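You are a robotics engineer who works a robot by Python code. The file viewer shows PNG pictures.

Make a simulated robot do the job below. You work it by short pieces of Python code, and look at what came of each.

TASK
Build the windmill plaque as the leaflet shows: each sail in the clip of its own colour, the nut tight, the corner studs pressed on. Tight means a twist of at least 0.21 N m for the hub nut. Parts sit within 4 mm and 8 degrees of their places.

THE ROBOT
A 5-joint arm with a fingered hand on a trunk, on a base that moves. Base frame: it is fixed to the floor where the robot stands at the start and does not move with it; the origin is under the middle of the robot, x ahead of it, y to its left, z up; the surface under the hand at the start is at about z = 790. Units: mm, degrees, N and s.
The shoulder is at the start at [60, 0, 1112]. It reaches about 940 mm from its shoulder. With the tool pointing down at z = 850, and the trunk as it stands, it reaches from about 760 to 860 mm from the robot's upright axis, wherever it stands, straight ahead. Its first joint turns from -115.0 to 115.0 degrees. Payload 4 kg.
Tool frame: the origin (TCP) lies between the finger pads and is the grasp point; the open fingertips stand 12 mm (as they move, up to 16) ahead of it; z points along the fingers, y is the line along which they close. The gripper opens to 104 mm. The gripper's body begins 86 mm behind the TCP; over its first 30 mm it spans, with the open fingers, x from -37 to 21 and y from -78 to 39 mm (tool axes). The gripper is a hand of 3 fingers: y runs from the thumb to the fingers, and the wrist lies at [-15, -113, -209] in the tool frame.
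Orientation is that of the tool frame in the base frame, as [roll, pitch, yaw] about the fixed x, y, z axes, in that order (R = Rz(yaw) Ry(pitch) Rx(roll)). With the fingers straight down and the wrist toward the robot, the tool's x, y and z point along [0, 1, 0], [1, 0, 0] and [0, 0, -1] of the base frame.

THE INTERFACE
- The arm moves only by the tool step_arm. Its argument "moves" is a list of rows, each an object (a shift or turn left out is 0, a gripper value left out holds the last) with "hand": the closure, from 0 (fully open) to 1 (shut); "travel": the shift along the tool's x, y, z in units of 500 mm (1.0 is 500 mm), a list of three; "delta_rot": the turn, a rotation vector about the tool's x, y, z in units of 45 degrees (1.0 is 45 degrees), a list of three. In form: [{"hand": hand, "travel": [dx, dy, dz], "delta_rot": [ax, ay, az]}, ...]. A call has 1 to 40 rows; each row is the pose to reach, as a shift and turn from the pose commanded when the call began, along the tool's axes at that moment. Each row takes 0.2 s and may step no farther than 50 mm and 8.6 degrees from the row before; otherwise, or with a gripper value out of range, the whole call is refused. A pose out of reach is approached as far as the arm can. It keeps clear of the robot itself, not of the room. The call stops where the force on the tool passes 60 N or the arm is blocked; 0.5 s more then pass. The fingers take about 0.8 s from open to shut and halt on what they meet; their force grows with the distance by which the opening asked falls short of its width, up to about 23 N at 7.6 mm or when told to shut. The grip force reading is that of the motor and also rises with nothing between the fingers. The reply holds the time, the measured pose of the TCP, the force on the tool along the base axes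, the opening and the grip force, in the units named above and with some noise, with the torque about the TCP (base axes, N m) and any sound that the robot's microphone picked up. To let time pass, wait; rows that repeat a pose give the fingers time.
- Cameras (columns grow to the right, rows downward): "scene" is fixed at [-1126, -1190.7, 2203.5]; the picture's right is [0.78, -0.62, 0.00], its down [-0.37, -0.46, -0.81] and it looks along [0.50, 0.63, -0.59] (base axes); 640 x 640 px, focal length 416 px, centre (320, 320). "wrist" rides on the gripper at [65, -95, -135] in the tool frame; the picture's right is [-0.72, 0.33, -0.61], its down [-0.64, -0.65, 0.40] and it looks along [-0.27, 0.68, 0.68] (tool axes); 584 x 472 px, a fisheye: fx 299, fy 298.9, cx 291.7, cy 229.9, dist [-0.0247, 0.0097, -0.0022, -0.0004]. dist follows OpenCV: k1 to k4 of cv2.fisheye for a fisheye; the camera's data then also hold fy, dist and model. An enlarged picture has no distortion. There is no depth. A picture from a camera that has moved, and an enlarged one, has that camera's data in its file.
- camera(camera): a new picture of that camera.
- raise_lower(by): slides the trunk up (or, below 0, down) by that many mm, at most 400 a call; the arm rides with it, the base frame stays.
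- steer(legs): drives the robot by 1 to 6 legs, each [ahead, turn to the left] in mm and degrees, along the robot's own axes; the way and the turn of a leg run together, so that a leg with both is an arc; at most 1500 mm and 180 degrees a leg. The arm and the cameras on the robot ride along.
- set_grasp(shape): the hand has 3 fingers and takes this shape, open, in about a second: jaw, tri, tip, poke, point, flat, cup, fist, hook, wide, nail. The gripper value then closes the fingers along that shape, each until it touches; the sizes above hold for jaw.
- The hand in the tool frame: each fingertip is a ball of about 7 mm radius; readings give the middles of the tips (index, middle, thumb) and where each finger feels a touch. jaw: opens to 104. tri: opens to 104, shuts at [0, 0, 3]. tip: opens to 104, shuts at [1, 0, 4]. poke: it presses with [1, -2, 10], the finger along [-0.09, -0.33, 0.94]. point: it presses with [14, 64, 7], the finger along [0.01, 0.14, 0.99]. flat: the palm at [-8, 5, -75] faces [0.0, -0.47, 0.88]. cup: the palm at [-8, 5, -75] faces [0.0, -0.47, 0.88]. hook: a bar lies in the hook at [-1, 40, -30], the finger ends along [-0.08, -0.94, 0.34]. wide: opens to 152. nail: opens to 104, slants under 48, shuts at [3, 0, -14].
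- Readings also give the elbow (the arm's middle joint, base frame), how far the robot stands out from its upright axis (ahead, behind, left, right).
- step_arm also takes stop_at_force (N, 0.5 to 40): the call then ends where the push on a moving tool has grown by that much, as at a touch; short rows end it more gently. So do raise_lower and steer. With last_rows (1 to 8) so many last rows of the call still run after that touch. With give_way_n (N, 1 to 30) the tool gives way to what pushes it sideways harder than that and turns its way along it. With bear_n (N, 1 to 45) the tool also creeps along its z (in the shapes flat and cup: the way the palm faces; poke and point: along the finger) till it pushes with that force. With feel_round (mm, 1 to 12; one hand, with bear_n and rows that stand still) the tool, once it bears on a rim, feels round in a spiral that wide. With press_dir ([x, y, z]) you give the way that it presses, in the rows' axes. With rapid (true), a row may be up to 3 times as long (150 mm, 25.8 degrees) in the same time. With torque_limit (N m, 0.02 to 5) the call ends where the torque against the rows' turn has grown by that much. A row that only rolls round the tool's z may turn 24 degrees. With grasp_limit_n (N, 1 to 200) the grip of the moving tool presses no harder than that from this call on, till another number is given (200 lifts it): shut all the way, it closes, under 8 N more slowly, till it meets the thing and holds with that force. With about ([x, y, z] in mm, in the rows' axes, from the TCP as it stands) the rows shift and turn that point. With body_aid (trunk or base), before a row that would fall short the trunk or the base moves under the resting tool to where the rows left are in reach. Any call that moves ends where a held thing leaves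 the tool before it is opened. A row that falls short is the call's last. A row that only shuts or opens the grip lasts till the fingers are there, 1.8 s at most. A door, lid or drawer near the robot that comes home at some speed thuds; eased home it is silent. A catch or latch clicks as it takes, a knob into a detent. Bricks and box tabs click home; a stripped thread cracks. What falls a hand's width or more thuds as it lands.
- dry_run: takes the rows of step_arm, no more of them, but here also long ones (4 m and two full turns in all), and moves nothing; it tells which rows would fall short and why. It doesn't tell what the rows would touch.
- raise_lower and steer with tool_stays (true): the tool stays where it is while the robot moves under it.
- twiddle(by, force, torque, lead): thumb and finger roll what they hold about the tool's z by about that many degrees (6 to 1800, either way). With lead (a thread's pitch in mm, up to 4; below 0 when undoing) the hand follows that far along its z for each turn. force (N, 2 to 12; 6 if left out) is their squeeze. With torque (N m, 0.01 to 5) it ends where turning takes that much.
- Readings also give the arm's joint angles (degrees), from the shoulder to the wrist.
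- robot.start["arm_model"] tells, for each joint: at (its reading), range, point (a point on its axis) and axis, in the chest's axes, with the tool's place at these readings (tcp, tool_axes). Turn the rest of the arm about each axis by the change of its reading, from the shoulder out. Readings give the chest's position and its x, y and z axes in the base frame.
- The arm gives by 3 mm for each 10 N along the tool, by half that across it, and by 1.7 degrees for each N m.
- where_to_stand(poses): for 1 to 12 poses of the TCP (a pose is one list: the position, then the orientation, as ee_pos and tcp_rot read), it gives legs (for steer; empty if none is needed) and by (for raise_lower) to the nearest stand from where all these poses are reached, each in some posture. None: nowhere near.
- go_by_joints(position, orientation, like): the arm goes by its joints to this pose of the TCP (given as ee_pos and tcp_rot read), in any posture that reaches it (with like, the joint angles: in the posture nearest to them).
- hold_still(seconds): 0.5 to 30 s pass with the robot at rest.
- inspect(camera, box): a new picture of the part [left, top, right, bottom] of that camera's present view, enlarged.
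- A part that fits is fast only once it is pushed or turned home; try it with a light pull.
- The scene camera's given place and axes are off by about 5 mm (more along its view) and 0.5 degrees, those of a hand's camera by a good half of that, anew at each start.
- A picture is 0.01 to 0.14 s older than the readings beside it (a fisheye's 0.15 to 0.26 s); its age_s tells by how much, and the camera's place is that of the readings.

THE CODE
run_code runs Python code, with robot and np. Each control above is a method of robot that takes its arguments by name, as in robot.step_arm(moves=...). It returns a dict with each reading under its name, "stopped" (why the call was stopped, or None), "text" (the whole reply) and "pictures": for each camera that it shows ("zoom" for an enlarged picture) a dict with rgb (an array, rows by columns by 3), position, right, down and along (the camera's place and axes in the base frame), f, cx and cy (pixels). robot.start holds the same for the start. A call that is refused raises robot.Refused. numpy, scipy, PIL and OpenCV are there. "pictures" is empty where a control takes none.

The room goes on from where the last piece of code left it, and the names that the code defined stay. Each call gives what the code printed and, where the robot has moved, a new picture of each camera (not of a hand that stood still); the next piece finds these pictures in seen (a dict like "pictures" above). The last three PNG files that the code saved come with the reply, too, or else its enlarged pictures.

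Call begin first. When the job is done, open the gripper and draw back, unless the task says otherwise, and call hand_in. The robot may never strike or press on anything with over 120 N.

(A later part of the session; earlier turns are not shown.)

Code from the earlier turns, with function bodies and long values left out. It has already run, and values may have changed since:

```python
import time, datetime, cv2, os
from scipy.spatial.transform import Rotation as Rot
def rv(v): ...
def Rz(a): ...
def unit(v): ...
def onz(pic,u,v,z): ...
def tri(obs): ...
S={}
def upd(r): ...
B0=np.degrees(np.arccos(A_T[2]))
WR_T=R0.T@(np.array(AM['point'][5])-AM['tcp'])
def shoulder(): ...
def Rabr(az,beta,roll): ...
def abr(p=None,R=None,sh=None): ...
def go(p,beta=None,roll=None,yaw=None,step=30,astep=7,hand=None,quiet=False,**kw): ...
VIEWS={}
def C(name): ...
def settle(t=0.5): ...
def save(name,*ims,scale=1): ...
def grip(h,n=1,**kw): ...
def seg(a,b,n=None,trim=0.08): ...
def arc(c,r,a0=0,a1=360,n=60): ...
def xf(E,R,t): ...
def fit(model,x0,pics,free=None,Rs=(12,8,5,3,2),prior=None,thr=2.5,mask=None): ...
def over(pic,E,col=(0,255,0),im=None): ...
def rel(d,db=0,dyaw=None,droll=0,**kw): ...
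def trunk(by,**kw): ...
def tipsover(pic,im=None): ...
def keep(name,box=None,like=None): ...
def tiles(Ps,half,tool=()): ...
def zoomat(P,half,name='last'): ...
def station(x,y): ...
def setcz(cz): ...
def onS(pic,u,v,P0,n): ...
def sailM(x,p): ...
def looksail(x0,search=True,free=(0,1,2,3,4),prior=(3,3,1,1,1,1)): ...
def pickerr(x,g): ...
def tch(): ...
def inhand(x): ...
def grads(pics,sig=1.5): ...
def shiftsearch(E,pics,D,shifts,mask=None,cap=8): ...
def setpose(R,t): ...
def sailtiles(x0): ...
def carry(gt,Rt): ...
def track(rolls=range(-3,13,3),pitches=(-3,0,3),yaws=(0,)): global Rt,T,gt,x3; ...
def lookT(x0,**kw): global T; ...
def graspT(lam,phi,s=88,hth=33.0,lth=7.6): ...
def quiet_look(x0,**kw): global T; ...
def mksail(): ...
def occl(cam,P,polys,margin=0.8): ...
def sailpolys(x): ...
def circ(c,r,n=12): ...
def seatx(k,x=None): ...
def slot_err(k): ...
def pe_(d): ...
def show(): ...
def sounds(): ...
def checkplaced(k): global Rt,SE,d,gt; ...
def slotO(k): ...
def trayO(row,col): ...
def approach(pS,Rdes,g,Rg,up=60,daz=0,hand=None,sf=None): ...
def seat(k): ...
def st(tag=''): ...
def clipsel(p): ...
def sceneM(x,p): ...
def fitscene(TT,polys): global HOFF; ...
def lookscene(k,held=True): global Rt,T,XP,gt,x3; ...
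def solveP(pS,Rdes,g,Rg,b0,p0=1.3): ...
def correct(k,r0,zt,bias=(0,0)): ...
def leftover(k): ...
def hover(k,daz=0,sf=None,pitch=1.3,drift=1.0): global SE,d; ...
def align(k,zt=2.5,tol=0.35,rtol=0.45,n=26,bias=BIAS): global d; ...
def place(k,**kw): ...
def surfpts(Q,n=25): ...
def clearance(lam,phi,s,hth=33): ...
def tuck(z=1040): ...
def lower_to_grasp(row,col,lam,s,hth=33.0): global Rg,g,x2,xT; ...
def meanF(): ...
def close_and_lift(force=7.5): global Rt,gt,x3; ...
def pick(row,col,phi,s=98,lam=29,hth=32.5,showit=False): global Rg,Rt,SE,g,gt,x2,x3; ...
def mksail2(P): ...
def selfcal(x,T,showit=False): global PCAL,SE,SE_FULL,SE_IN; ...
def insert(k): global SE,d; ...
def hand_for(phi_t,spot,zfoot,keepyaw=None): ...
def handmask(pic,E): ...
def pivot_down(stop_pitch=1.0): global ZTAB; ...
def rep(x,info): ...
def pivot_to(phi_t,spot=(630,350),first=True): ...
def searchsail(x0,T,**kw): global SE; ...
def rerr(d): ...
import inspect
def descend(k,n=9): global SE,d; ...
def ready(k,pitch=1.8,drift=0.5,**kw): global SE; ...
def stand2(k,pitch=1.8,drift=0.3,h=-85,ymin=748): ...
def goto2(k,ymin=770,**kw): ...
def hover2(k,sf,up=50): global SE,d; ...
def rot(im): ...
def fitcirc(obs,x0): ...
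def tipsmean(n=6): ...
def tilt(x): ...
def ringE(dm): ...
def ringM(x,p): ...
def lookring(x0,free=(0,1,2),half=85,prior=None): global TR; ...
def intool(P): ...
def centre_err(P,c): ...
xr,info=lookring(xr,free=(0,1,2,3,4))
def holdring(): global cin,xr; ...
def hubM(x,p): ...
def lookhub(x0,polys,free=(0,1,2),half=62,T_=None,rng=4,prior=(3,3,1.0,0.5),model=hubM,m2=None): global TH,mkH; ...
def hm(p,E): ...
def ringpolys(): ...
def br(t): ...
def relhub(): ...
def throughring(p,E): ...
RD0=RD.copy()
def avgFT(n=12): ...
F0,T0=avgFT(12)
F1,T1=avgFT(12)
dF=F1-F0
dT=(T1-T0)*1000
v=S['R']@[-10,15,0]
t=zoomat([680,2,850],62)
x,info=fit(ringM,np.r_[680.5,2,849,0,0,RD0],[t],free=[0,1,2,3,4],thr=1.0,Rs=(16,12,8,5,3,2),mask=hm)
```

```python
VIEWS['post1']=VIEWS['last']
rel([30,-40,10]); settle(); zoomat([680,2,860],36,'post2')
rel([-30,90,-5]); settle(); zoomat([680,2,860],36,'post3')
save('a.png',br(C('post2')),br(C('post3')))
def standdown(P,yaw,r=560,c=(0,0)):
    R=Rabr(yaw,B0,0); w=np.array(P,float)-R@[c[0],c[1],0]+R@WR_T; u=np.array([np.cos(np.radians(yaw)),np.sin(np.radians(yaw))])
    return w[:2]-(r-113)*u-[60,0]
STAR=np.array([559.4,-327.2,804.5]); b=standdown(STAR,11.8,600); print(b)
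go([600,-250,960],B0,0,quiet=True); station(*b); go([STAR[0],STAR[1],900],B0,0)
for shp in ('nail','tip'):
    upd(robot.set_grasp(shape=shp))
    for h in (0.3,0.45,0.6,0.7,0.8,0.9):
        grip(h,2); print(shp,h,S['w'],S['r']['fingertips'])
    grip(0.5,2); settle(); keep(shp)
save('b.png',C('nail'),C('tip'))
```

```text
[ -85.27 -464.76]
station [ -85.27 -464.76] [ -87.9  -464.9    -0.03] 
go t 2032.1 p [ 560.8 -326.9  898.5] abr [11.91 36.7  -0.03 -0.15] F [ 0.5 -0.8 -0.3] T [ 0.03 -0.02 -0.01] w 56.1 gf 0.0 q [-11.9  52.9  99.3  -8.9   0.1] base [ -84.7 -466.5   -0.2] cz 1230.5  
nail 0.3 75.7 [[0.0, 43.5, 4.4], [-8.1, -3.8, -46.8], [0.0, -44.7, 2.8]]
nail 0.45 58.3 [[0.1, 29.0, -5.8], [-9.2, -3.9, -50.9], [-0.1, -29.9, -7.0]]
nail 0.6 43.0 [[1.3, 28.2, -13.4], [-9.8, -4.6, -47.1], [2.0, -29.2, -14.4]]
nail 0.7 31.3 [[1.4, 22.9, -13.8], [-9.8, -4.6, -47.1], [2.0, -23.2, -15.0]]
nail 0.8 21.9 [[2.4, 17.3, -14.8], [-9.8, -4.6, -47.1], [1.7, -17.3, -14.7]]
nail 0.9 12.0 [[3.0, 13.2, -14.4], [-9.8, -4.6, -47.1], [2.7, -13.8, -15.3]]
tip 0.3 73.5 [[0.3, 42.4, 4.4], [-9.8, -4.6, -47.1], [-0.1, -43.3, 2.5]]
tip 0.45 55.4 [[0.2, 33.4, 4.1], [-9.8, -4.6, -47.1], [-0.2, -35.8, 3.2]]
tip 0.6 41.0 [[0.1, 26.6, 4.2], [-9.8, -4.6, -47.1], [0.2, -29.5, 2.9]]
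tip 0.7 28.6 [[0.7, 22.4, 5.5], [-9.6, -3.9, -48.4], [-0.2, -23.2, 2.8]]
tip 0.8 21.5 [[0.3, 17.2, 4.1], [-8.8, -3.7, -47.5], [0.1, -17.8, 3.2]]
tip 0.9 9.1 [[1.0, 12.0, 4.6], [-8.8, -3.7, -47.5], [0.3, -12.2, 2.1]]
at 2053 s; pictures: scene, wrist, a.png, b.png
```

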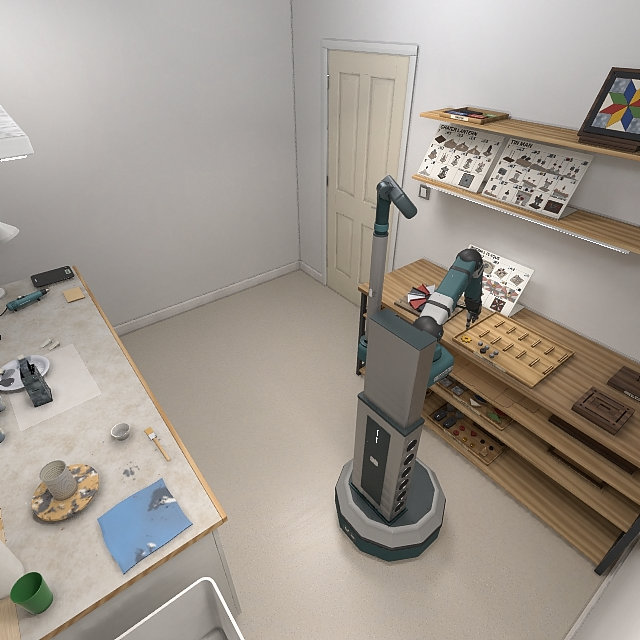

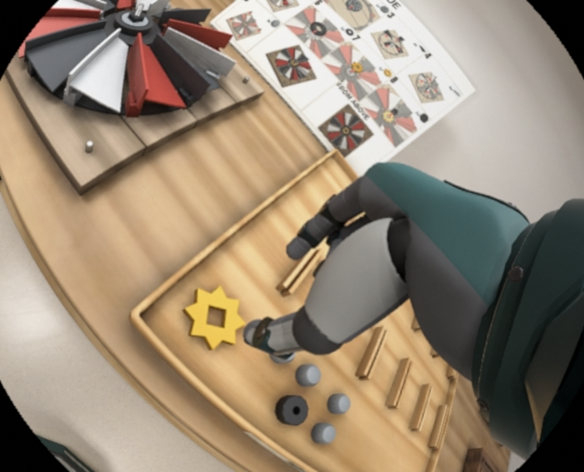

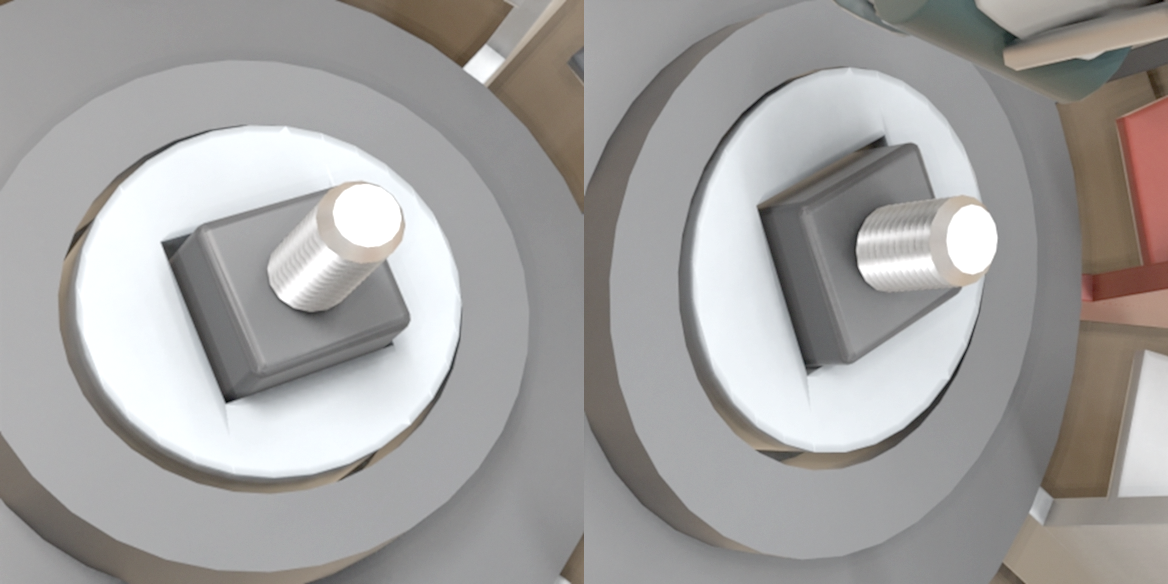

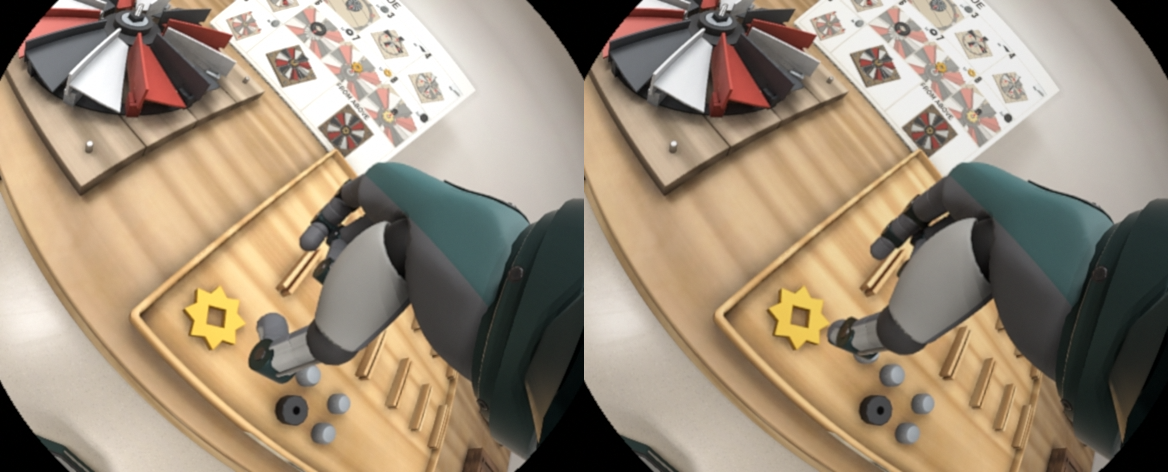

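```python
def bossM(x,p): return xf(arc([0,0,0],17.58,n=90),np.eye(3),x[:3])
PV={}
for n in ('post1','post2','post3'):
    pic=C(n); x=np.array([680,2,851.3]); sh=np.array([[a,b,0] for a in np.arange(-3,3.1,0.25) for b in np.arange(-3,3.1,0.25)])
    ctr={'post1':(312,257),'post2':(269,301),'post3':(249,261)}[n]; x=onz(pic,*ctr,851.3)
    x,info=fit(bossM,x,[pic],Rs=(8,5,3,2),thr=6); print(n,x,info)
    q=dict(pic); q['position']=pic['position']+np.array([680,2,851.6])-x; PV[n]=q
for nm,obs in dict(tip=[('post1',392,217),('post2',365,215),('post3',387,239)],c1=[('post1',281,212),('post2',203,230),('post3',218,208)],c2=[('post1',313,304),('post2',263,369),('post3',267,359)],c3=[('post1',391,271),('post2',407,320)],c4=[('post1',361,187),('post3',331,146)]).items():
    P,r=tri([(PV[a],u,v) for a,u,v in obs]); print(nm,P,r.max())
save('a.png',*[over(PV[n],bossM([680,2,851.6],0),im=br(PV[n])) for n in PV],scale=0.9)
```

```text
post1 [673.31   1.95 859.46] {'n': 90, 'inl': 0.74, 'med': 0.32}
post2 [678.25   2.24 853.73] {'n': 90, 'inl': 1.0, 'med': 0.23}
post3 [674.41   4.24 859.03] {'n': 90, 'inl': 0.54, 'med': 0.4}
tip [680.87   2.05 873.5 ] 0.3592365137075118
c1 [673.36   8.61 857.54] 0.5551417084275801
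c2 [674.75  -5.47 857.14] 0.6616737774667556
c3 [688.72  -4.53 856.92] 0.22777563133651257
c4 [688.43   9.42 856.63] 0.052064002865911424
at 2053 s; pictures: a.png
```

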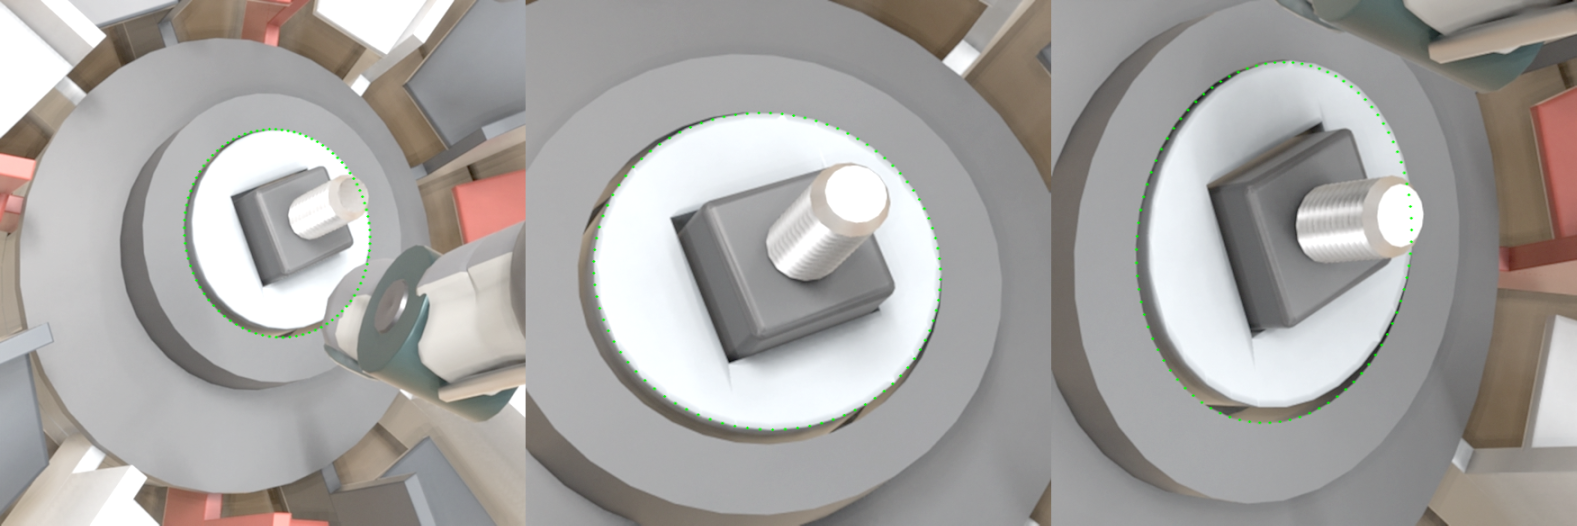

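```python
def starE(dm):
    rt,rv_,hh,th=dm; E=[]
    for k in range(8):
        a=np.radians(45*k); tip=[rt*np.cos(a),rt*np.sin(a),0]
        for s in(-1,1): b=a+s*np.radians(22.5); E.append(seg(tip,[rv_*np.cos(b),rv_*np.sin(b),0],8,0.12))
    for k in range(4): E.append(xf(seg([hh,-hh,0],[hh,hh,0],12),Rz(90*k),0))
    top=np.vstack(E); bot=top.copy(); bot[:,2]=-th
    return np.vstack([top,bot])
def starpoly(x):
    a=np.radians(22.5*np.arange(16)); r=np.where(np.arange(16)%2,x[7],x[6]); return np.c_[r*np.cos(a),r*np.sin(a)].astype(np.float32)
def starR(x): return rv([0,x[5],0])@rv([x[4],0,0])@Rz(x[3])
def starM(x,p): return xf(starE(x[6:10]),starR(x),x[:3])
def instar(x,o,P,z,grow=0):
    """is the sight line from o to P inside the star's material at local height z"""
    R=starR(x); o_=R.T@(o-x[:3]); P_=(P-x[:3])@R; t=(z-o_[2])/(P_[:,2]-o_[2]); Q=(o_+t[:,None]*(P_-o_))[:,:2]; pg=starpoly(x)
    ins=np.array([cv2.pointPolygonTest(pg,(float(a),float(b)),True)>-grow for a,b in Q])
    return ins&(np.abs(Q).max(1)>x[8]-grow)
def starmask(x):
    def m(p,E):
        n=len(E)//2; ok=hm(p,E); hid=np.zeros(n,bool)
        for z in (0,-x[9]*0.33,-x[9]*0.66,-x[9]*0.85): hid|=instar(x,p['position'],E[n:,:3],z,0.15)
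        ok[n:]&=~hid; return ok
    return m
def lookstar(x0,free=(0,1,2,3),half=70,T_=None,prior=None,rng=4):
    global TS
    TS=T_ or tiles([x0[:3]-[0,0,3]],half); x=np.array(x0,float); D=grads(TS); best=None
    sh=np.array([[a,b,0] for a in np.arange(-rng,rng+.1,0.5) for b in np.arange(-rng,rng+.1,0.5)])
    for dy in (-3,0,3):
        y=x.copy(); y[3]+=dy; sc=shiftsearch(starM(y,0),TS,D,sh,starmask(y)); y[:3]+=sh[sc.argmax()]
        if best is None or sc.max()>best[0]: best=(sc.max(),y)
    x=best[1]
    x,info=fit(starM,x,TS,free=list(free),Rs=(10,6,4),mask=starmask(x),prior=prior)
    x,info=fit(starM,x,TS,free=list(free),Rs=(3,2),mask=starmask(x),prior=prior); info['n']=int(info['n']*info['inl']); return x,info
def showstar(x,t=None,im=None):
    t=t or TS[0]; E=starM(x,0); return over(t,E[starmask(x)(t,E)],(0,120,255),im)
xs=np.r_[559.4,-327.2,804.5,34.3,0,0,28.5,20.4,8.25,8.2]
for n in ('s1','s2'):
    x,info=lookstar(xs,free=(0,1,3,6,7,8,9),T_=[C(n)]); print(x,info)
xs[6:]=x[6:]
grip(0.49,2); go([STAR[0],STAR[1],826],B0+0.5,0,quiet=True); settle()
for i in range(4):
    xs,info=lookstar(xs); e=centre_err(xs[:3],(0.0,-0.4)); print(xs[:4],info,e,intool(xs[:3]),abr()[0])
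    if np.linalg.norm(e)<0.7: break
    rel(e); settle()
trunk(-22,stop_at_force=2.5); settle(); tch(); xs,info=lookstar(xs); print(xs[:4],info,intool(xs[:3])); st()
save('a.png',tipsover(TS[0],showstar(xs)))
```

```text
[ 559.44 -327.09  804.5    34.1     0.      0.     28.89   20.47    8.42    8.99] {'n': 242, 'inl': 0.69, 'med': 0.08}
[ 558.18 -327.74  804.5    34.09    0.      0.     28.8    20.39    8.38    8.9 ] {'n': 246, 'inl': 0.7, 'med': 0.09}
[ 557.73 -325.87  804.69   34.17] {'n': 186, 'inl': 0.53, 'med': 0.18} [-3.34  0.59  0.  ] [ 1.26 -3.55 19.66] 11.89498472869754
[ 558.85 -325.4   802.84   34.12] {'n': 190, 'inl': 0.54, 'med': 0.15} [0.23 0.2  0.  ] [ 0.15 -0.13 21.07] 12.000092719000946
  (force stop) trunk [ 558.8 -326.3  808. ] [0.1 0.9 0.5]
  tips [[-0.3, 33.2, 5.1], [-8.8, -3.7, -47.5], [0.1, -34.1, 2.4]] touch [None, None, [4.0, -37.7, 12.0]] w 51.6 gf 0.0 F ['mean force: [0.22, 0.01, 0.49]']
[ 558.83 -326.29  805.35   34.12] {'n': 161, 'inl': 0.46, 'med': 0.22} [ 0.11 -0.07  2.75]
 t 2058.1 p [ 558.9  -326.38  808.1 ] abr [11.95 37.43 -0.11 -0.06] F [0.  0.7 0.5] T [-0.01  0.03  0.03] w 51.6 gf 0.0 q [-12.   62.7  95.6 -15.7   0.1] base [ -84.7 -466.5   -0.2] cz 1209.3
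at 2058 s; pictures: scene, wrist, a.png
```

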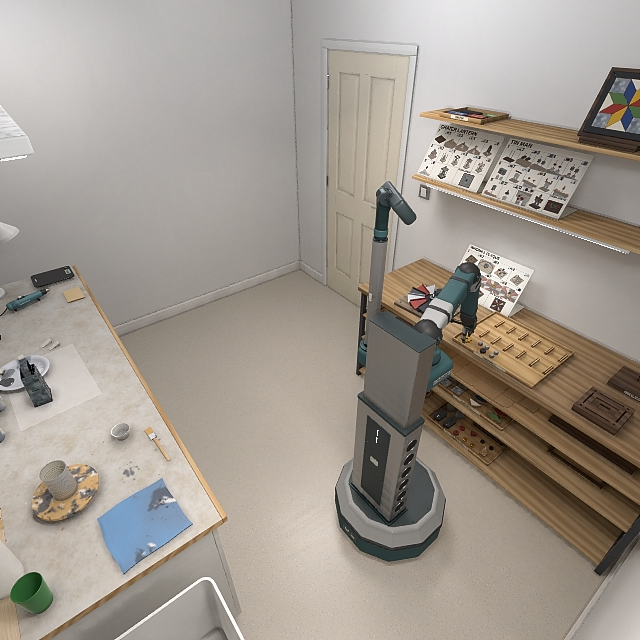

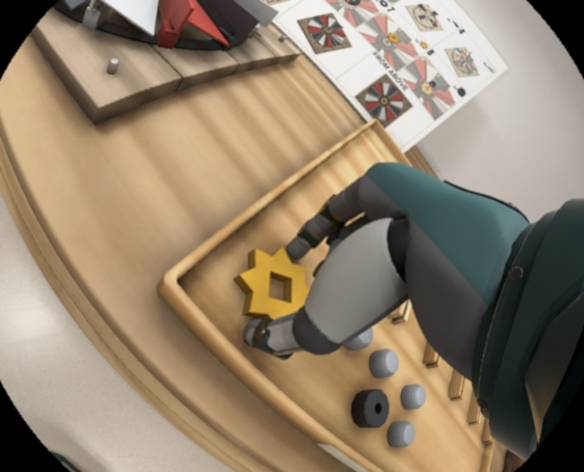

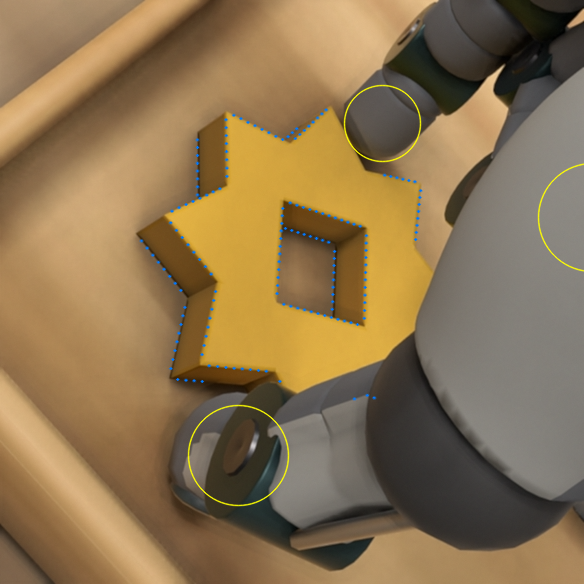

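```python
grip(1.0,1,grasp_limit_n=7); grip(1.0,3); settle(1.0); tch()
xs,info=lookstar(xs,free=range(6)); print(xs[:6],info,intool(xs[:3])); sin_=intool(xs[:3]); Rin=S['R'].T@starR(xs)
def holdstar(half=70):
    global xs,sin_,Rin
    x0=xs.copy(); tiles([],30); x0[:3]=S['p']+S['R']@sin_; e=Rot.from_matrix(S['R']@Rin).as_euler('YXZ',degrees=True); x0[3:6]=[e[2],e[1],e[0]]
    xs,info=lookstar(x0,free=range(6),half=half,rng=2.5); sin_=intool(xs[:3]); Rin=S['R'].T@starR(xs); print('star',xs[:6],info['n'],'in tool',sin_); return info
trunk(6); trunk(6); settle(); tch(); holdstar(); settle(2); holdstar()
save('a.png',tipsover(TS[0],showstar(xs)))
```

```text
tips [[0.1, 24.9, 3.3], [-9.4, -2.8, -58.1], [-0.6, -29.5, 2.8]] touch [[-0.5, 21.1, 3.4], None, [-0.1, -23.6, 2.9]] w 39.4 gf 7.3 F ['mean force: [-0.13, -0.3, 0.28]']
[ 557.13 -325.52  805.81   34.26    0.51   -1.04] {'n': 151, 'inl': 0.43, 'med': 0.23} [ 1.2  -1.57  2.18]
  tips [[0.1, 24.9, 3.3], [-9.4, -2.8, -58.1], [-0.6, -29.5, 2.8]] touch [[-0.9, 21.7, 3.8], None, [0.4, -24.3, 2.6]] w 39.4 gf 6.9 F ['mean force: [0.19, -0.16, -0.4]']
star [ 557.42 -325.12  817.51   34.31    0.34   -0.94] 137 in tool [ 1.19 -1.48  2.26]
star [ 557.41 -325.12  817.51   34.29    0.33   -0.91] 133 in tool [ 1.19 -1.49  2.25]
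at 2065 s; pictures: scene, wrist, a.png
```

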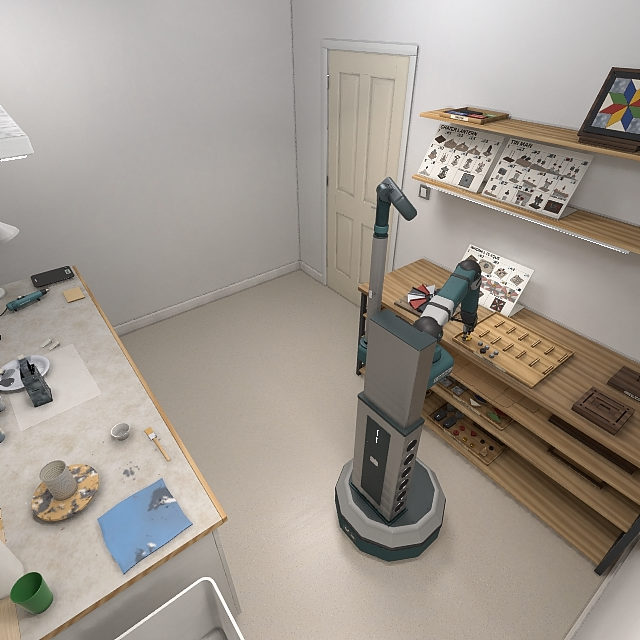

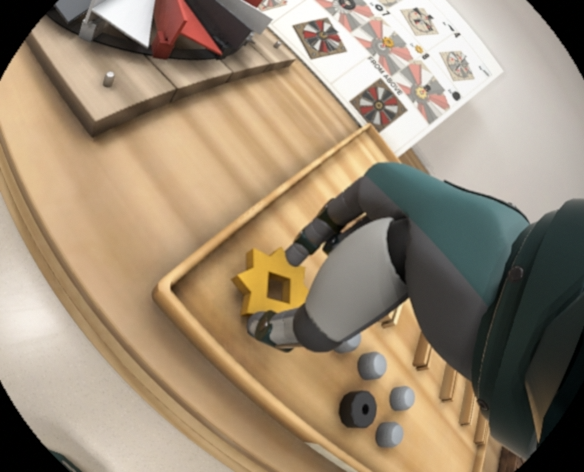

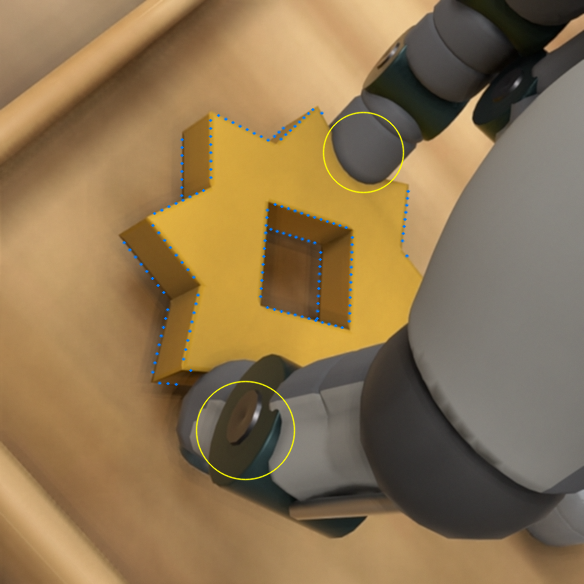

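```python
trunk(60); az=abr()[0]; yawS=az+(4.3-xs[3]); b=standdown(np.r_[680.3,1.9,860],yawS,620,sin_[:2]); print(yawS,b)
sh=shoulder(); go([sh[0]+500,sh[1],950],B0+0.5,0,quiet=True); settle(); holdstar()
station(*b); settle(); holdstar()
go([700,-5,920],B0+0.5,0,quiet=True); go([700,-12,900],B0+0.5,0); settle(); holdstar()
save('a.png',showstar(xs))
```

```text
-18.16408099115337 [ 27.11 179.38]
star [ 473.25 -463.68  945.74   20.72    0.32   -1.17] 137 in tool [ 1.   -1.27  2.5 ]
station [ 27.11 179.38] [ 25.5  179.1    0.95] 
star [586.06 191.19 945.41  21.6   -0.27   0.27] 123 in tool [ 1.09 -0.24  2.6 ]
go t 2085.0 p [698.9 -13.2 900.8] abr [-18.98  37.8    0.42   0.07] F [ 0.4 -0.8 -0.1] T [ 0.03 -0.01 -0.01] w 38.3 gf 7.1 q [19.8 63.8 87.  -8.6 -0.3] base [ 25.5 180.    1. ] cz 1283.5  
star [699.87 -11.84 897.66   3.33  -0.63  -0.57] 126 in tool [ 1.44 -1.14  2.08]
at 2085 s; pictures: scene, wrist, a.png
```

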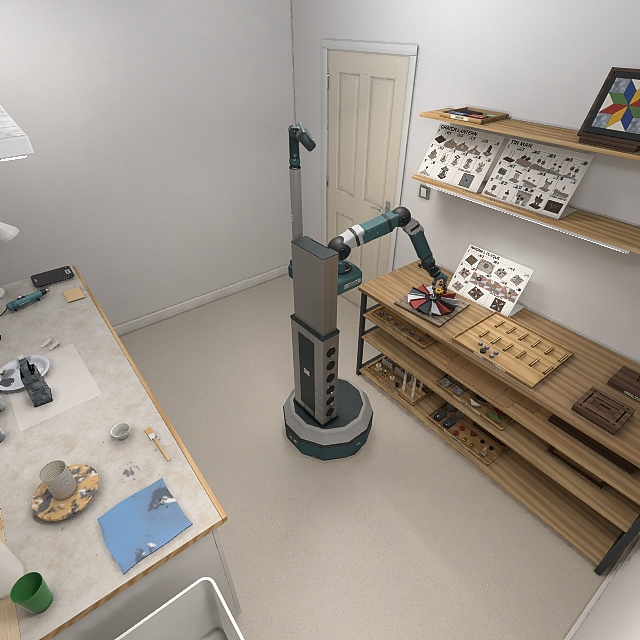

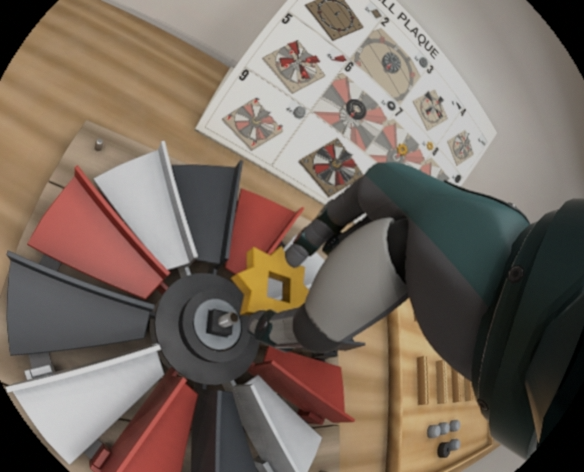

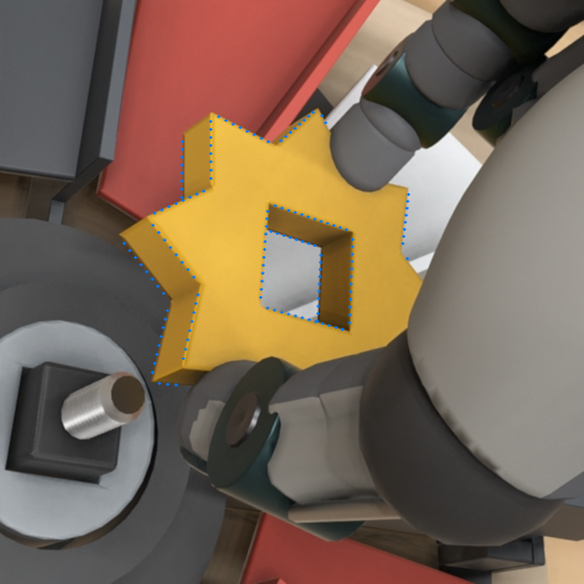

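```python
t=tiles([[680,2,860],xs[:3]],[30,70]); TP=t[0]
x,info=lookstar(xs,free=range(6),T_=[t[1]],rng=1); print(x[:6],info)
save('a.png',br(TP),scale=1.5)
```

```text
[699.91 -11.88 897.58   3.34  -0.64  -0.6 ] {'n': 123, 'inl': 0.35, 'med': 0.36}
at 2085 s; pictures: a.png
```

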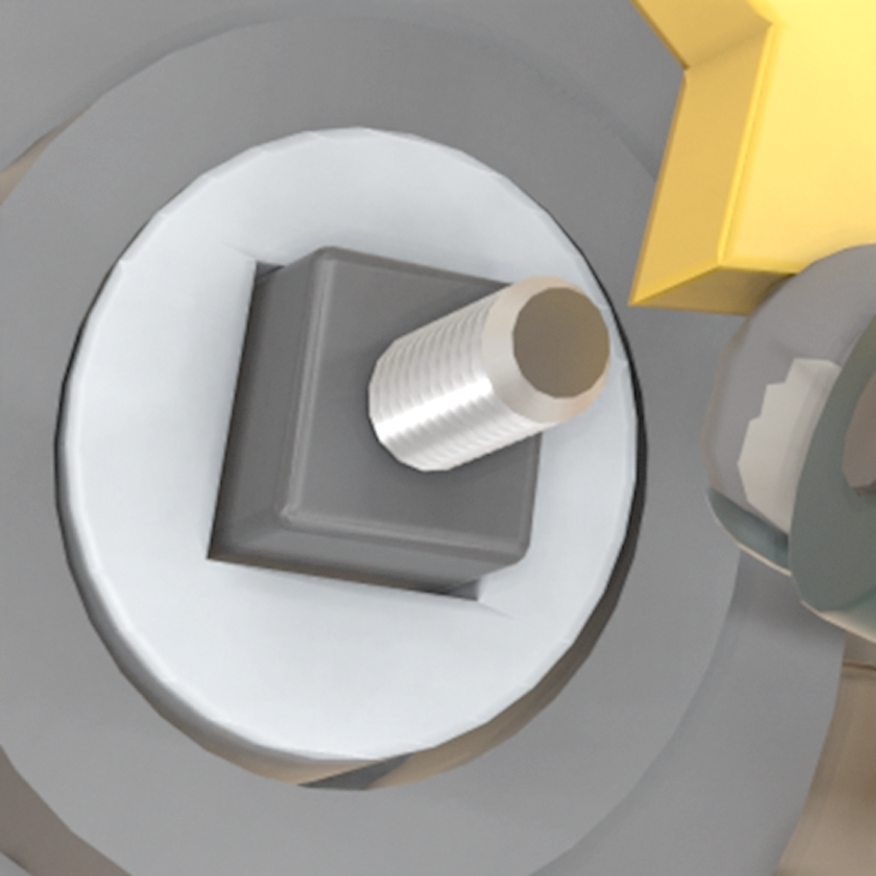

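```python
k_=1/1.5
for zb in (850,851.6,853):
    P=np.array([onz(TP,u*k_,v*k_,zb) for u,v in ((257,261),(208,557),(477,601))]); 
    print(zb,'sides',np.linalg.norm(P[0]-P[1]),np.linalg.norm(P[2]-P[1]),'centre',(P[0]+P[2])/2,'dirs',np.degrees(np.arctan2(*(P[0]-P[1])[1::-1])),np.degrees(np.arctan2(*(P[2]-P[1])[1::-1])))
    xb,i=fit(lambda x,p: arc(x[:3],x[3],n=90),np.r_[onz(TP,351*k_,443*k_,zb),17.58],[TP],free=[0,1,3],Rs=(5,3,2),thr=6); print('   boss',xb,i)
for zt in (857,858,859):
    B=onz(TP,428*k_,398*k_,zt); zs=np.arange(868,880,0.1); dd=[np.linalg.norm((onz(TP,561*k_,342*k_,z)-B)[:2]) for z in zs]
    Q=[onz(TP,u*k_,v*k_,zt-0.3) for u,v in ((345,250),(500,281),(541,440),(528,545))]
    print(zt,'base',B,'tip z',zs[np.argmin(dd)],min(dd),'far edges',[np.round(Rz(-4.3)@(q-B),2)[:2].tolist() for q in Q],'r',np.linalg.norm(onz(TP,430*k_,471*k_,zt)-B))
```

```text
850 sides 16.66866081289783 16.701207984748645 centre [680.69   3.31 850.  ] dirs 4.671787736773138 -86.04502871629373
   boss [679.84   3.91 850.    17.72] {'n': 90, 'inl': 0.21, 'med': 0.74}
851.6 sides 16.525168373076795 16.557435362065192 centre [680.22   3.97 851.6 ] dirs 4.671787736773143 -86.04502871629366
   boss [679.41   4.46 851.6   17.67] {'n': 90, 'inl': 0.24, 'med': 0.7}
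853 sides 16.399612488233288 16.43163431721719 centre [679.81   4.55 853.  ] dirs 4.671787736773152 -86.04502871629363
   boss [678.92   4.91 853.    17.67] {'n': 90, 'inl': 0.28, 'med': 0.78}
857 base [681.29   2.99 857.  ] tip z 872.8000000000011 0.1336164688819551 far edges [[7.4, 6.27], [7.51, -3.66], [-1.07, -7.57], [-6.97, -7.56]] r 4.028490746453242
858 base [680.99   3.42 858.  ] tip z 873.7000000000013 0.13234516439074964 far edges [[7.35, 6.23], [7.47, -3.64], [-1.06, -7.53], [-6.93, -7.51]] r 4.00596790497103
859 base [680.68   3.86 859.  ] tip z 874.6000000000015 0.13142619735972585 far edges [[7.31, 6.2], [7.43, -3.62], [-1.05, -7.49], [-6.89, -7.47]] r 3.9834450634887038
at 2085 s; pictures: none, as the robot has not moved
```

```python
POST=np.array([681.0,3.4,858.0]); xs=x
def postE(p,c):
    """thread tip, thread flanks, far edges of the post top; c = centre of post top"""
    v=unit(np.r_[(c-p['position'])[:2],0]); n=np.array([-v[1],v[0],0])
    E=[arc(c+[0,0,15.7],2.75,n=24)]
    for s in(-1,1): E.append(seg(c+s*4*n+[0,0,1],c+s*4*n+[0,0,14],14,0))
    for k in range(4):
        nn=Rz(4.3+90*k)@[1,0,0]
        if nn@(p['position']-c-7.5*nn)<0: E.append(xf(seg([7.45,-7,-0.3],[7.45,7,-0.3],14),Rz(4.3+90*k),c))
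    return np.vstack(E)
def lookpost(t,c0,m,free=(0,1)):
    def M(x,p): return postE(p,np.array(x[:3]))
    def mm(p,E):
        o=p['position']; ok=hm(p,E)&m(p,E)
        V=E[:,:2]-o[:2]; s=np.clip(((c0[:2]-o[:2])@V.T)/(V*V).sum(1),0,1); Q=o+s[:,None]*(E[:,:3]-o)
        behind=(np.linalg.norm(Q[:,:2]-c0[:2],axis=1)<4.5)&(Q[:,2]<c0[2]+17.5)&(np.linalg.norm(E[:,:2]-c0[:2],axis=1)>6)
        return ok&~behind
    sh=np.array([[a,b,0] for a in np.arange(-2.5,2.6,0.25) for b in np.arange(-2.5,2.6,0.25)]); c=np.array(c0,float)
    c+=sh[shiftsearch(M(c,t),[t],grads([t]),sh,mm).argmax()]
    c,info=fit(M,c,[t],free=list(free),Rs=(5,3,2),mask=mm); info['n']=int(info['n']*info['inl']); E=M(c,t); return c,info,E[mm(t,E)]
def notstar(p,E):
    hid=np.zeros(len(E),bool)
    for z in (0,-3,-6,-8.9): hid|=instar(xs,p['position'],E[:,:3],z,0.2)&(E[:,2]<xs[2]+z)
    return ~hid
e=POST-xs[:3]; rel([e[0],e[1],0],db=-0.4); settle(); holdstar()
trunk(-(xs[2]-8.9-861.5),stop_at_force=2.5); settle(); holdstar(45)
c,i,E=lookpost(TS[0],POST,notstar); print(c,i,'post-star',c-xs[:3])
save('a.png',over(TS[0],E,(255,0,255),showstar(xs,im=br(TS[0]))),scale=1.5)
```

```text
star [680.34   4.93 897.75   3.78   0.27  -0.17] 109 in tool [ 1.29 -0.9   2.31]
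star [680.39   5.43 870.51   3.75   0.4    0.15] 123 in tool [ 1.46 -1.2   1.88]
[680.58   4.69 858.  ] {'n': 28, 'inl': 0.35, 'med': 0.64} post-star [  0.19  -0.74 -12.51]
at 2089 s; pictures: scene, wrist, a.png
```

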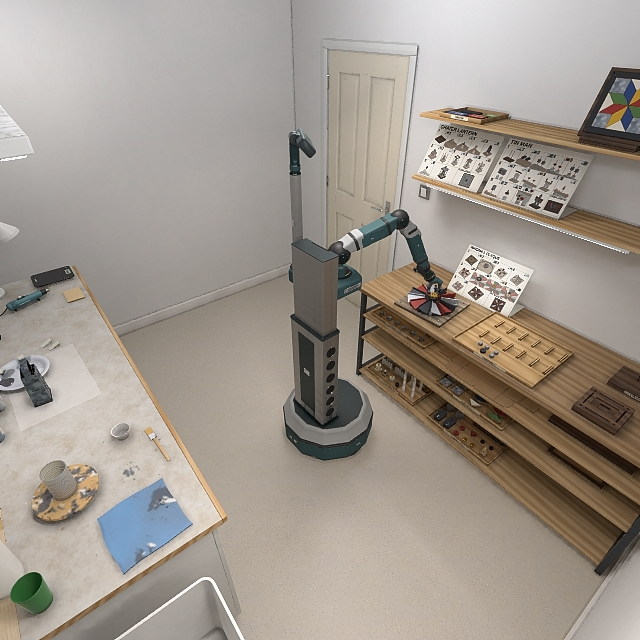

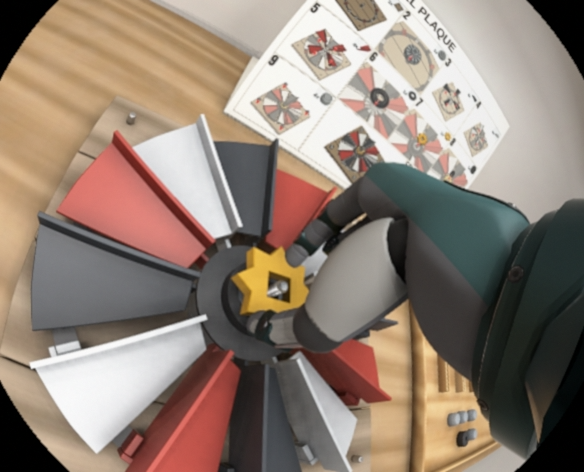

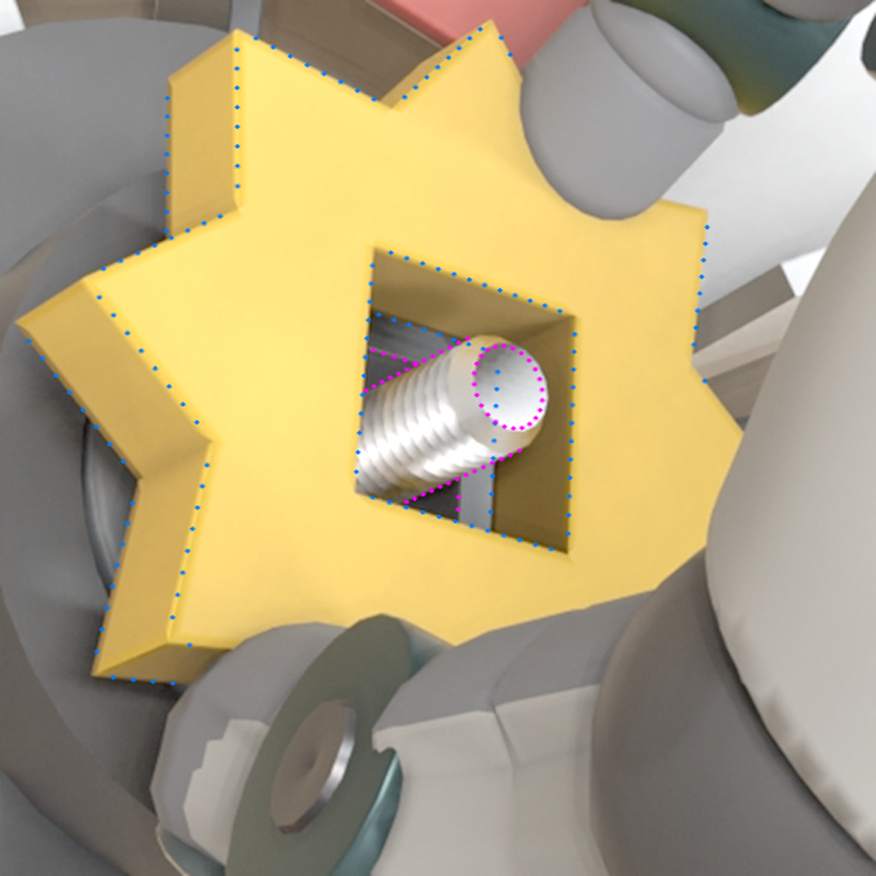

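```python
for i in range(4):
    e=c-xs[:3]
    if abs(e[0])<0.4 and abs(e[1])<0.4: break
    rel([e[0],e[1],0]); settle(); holdstar(45); c,i_,E=lookpost(TS[0],np.r_[xs[:2],858],notstar); print(c,i_,'post-star',c-xs[:3])
for dz in (5,3,3):
    trunk(-dz,stop_at_force=2.5); s_=S['r']['stopped']; sounds(); settle(1.0); holdstar(45); print(meanF())
    if s_: break
tch(); save('a.png',showstar(xs,im=br(TS[0])),scale=1.5)
```

```text
star [680.87   4.1  869.1    4.37  -0.58  -0.4 ] 95 in tool [ 0.36 -0.35  3.29]
[680.51   4.56 858.  ] {'n': 26, 'inl': 0.33, 'med': 0.49} post-star [ -0.35   0.45 -11.1 ]
star [680.4    5.39 870.27   3.82   0.04  -0.35] 123 in tool [ 1.43 -1.19  2.12]
[680.54   4.55 858.  ] {'n': 26, 'inl': 0.33, 'med': 0.44} post-star [  0.13  -0.85 -12.27]
star [679.12   2.47 869.3    3.72   0.05  -0.35] 119 in tool [ 1.46 -1.23  2.08]
[678.77   3.59 858.  ] {'n': 24, 'inl': 0.3, 'med': 0.77} post-star [ -0.35   1.12 -11.3 ]
star [679.29   4.6  869.52   3.84  -0.02  -0.37] 119 in tool [ 1.42 -1.18  2.14]
[679.47   4.47 858.  ] {'n': 28, 'inl': 0.36, 'med': 0.57} post-star [  0.18  -0.13 -11.52]
star [680.62   4.07 864.54   5.32  -0.62  -0.52] 105 in tool [ 0.86 -0.93  2.16]
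[-0.01  0.06 -0.16]
star [679.82   3.91 863.6    3.77  -2.92   1.69] 102 in tool [ 1.46 -0.65  2.17]
[ 0.63 -0.63  0.32]
star [680.28   3.52 858.24   3.98  -0.95   0.73] 84 in tool [ 1.17 -0.32  2.57]
[ 0.01 -1.1   0.25]
  tips [[0.4, 24.6, 4.7], [-9.2, -1.9, -59.6], [0.3, -26.2, 3.5]] touch [[0.1, 22.0, 3.7], None, [0.5, -21.5, 3.4]] w 35.5 gf 6.9 F ['mean force: [0.01, -1.1, 0.25]']
at 2099 s; pictures: scene, wrist, a.png
```

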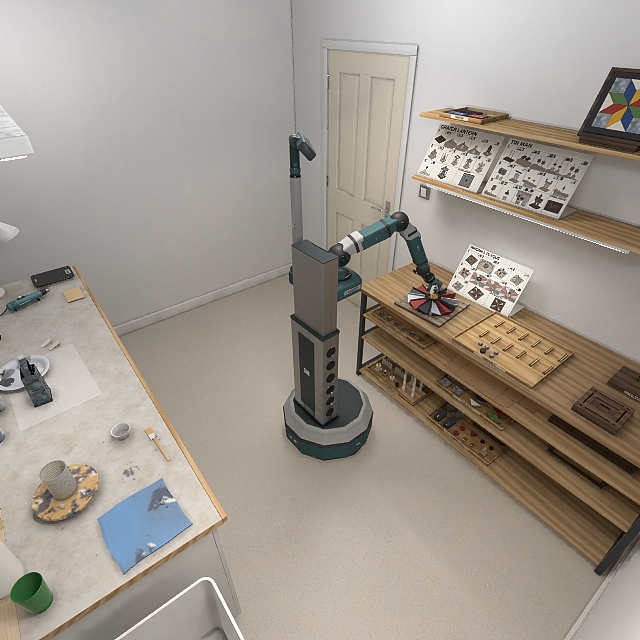

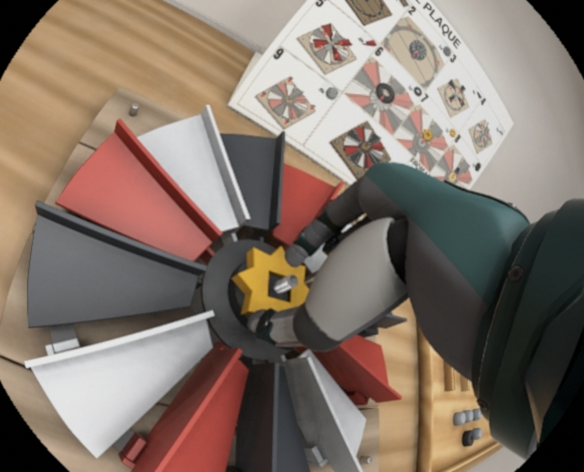

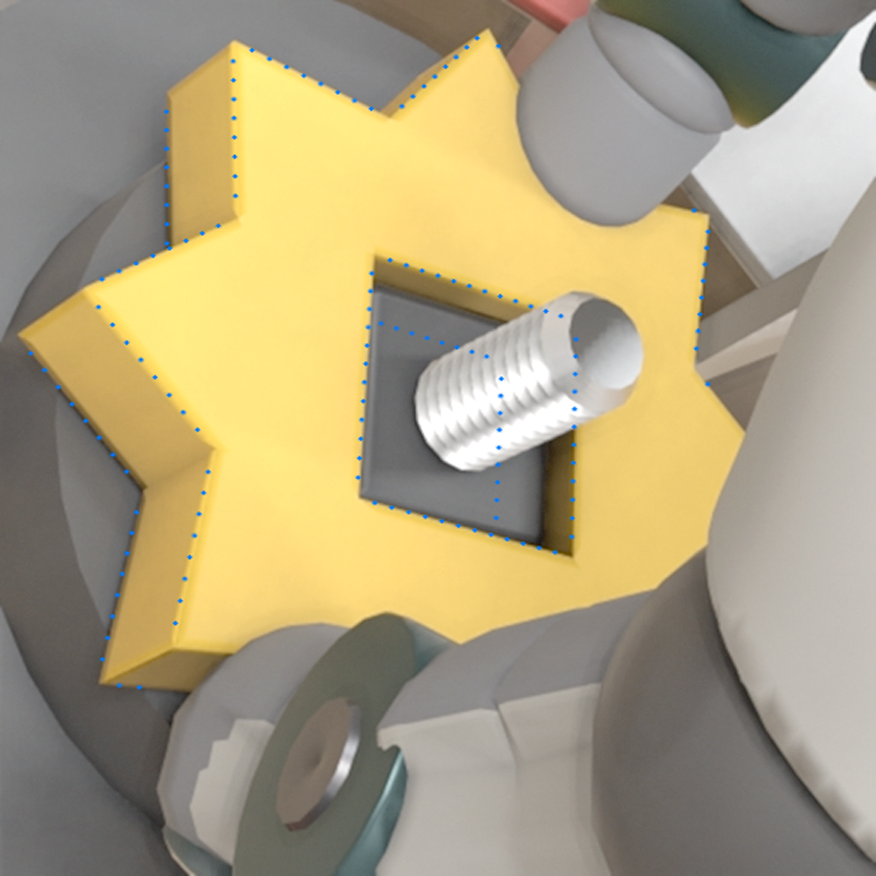

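```python
for dz in (2,2):
    trunk(-dz,stop_at_force=3); s_=S['r']['stopped']; sounds(); settle(1.0); holdstar(45); print(meanF(),S['p'])
    if s_ or meanF()[2]>2: break
grip(0.53,3); settle(); tch(); trunk(35,stop_at_force=4); settle()
v=S['R']@[-6,10,0]; rel([v[0],v[1],0]); settle()
x0=xs.copy(); x0[4:6]=0; xs,info=lookstar(x0,free=range(6),half=50); print(xs[:6],info)
save('a.png',br(TS[0]),showstar(xs,im=br(TS[0])))
```

```text
(force stop) trunk [680.7   2.4 861.6] [ 1.1 -1.4  0.9]
star [679.89   3.88 858.69   4.14  -0.53   0.25] 102 in tool [ 1.4  -0.89  1.69]
[ 0.06 -1.02  0.95] [680.29   2.27 860.39]
  tips [[-0.7, 30.2, 3.5], [-9.4, -3.8, -46.7], [-0.4, -33.2, 2.8]] touch None w 49.4 gf 0.0 F ['mean force: [0.36, 0.12, 0.06]']
[680.15   2.68 858.9    4.37  -0.41  -0.22] {'n': 154, 'inl': 0.44, 'med': 0.3}
at 2107 s; pictures: scene, wrist, a.png
```

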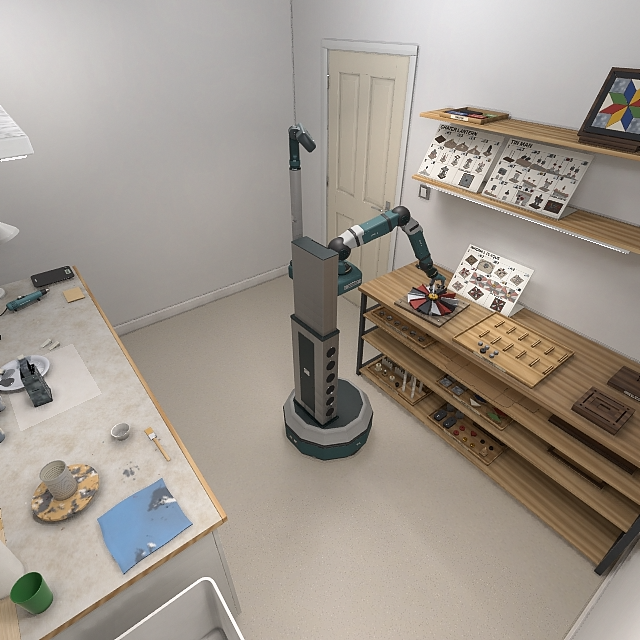

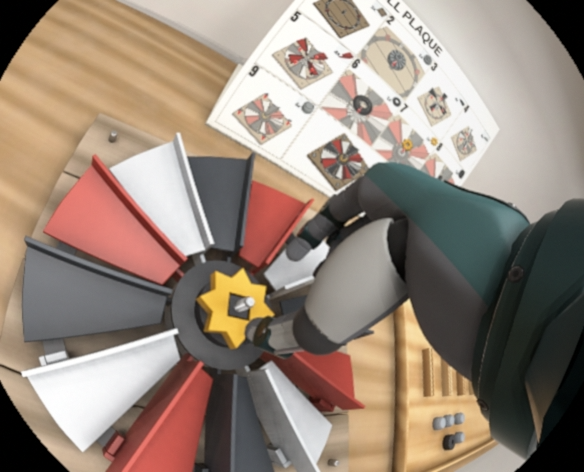

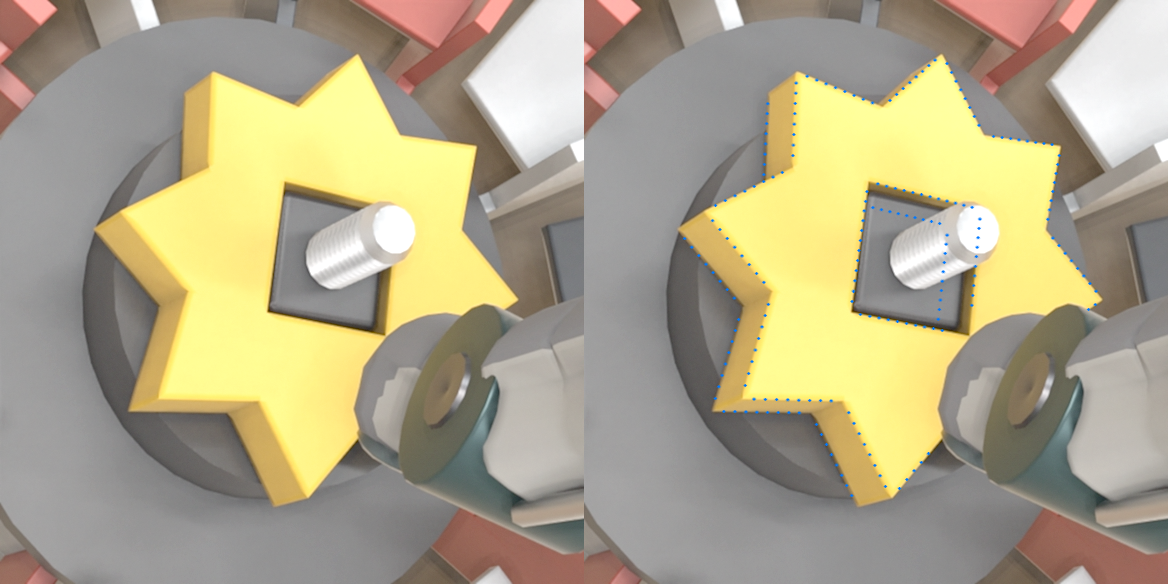

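```python
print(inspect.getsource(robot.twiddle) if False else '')
go([600,60,960],B0,0,quiet=True); station(0,-260)
NUT=np.array([548,-437,808.])
for i,p in enumerate(([590,-490,870],[535,-500,865],[600,-440,875])):
    go(p,B0,0,quiet=True); settle(); zoomat([560,-440,803],75,'m%d'%i)
save('a.png',*[br(C('m%d'%i)) for i in range(3)])
```

```text
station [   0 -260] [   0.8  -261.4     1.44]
at 2127 s; pictures: scene, wrist, a.png
```

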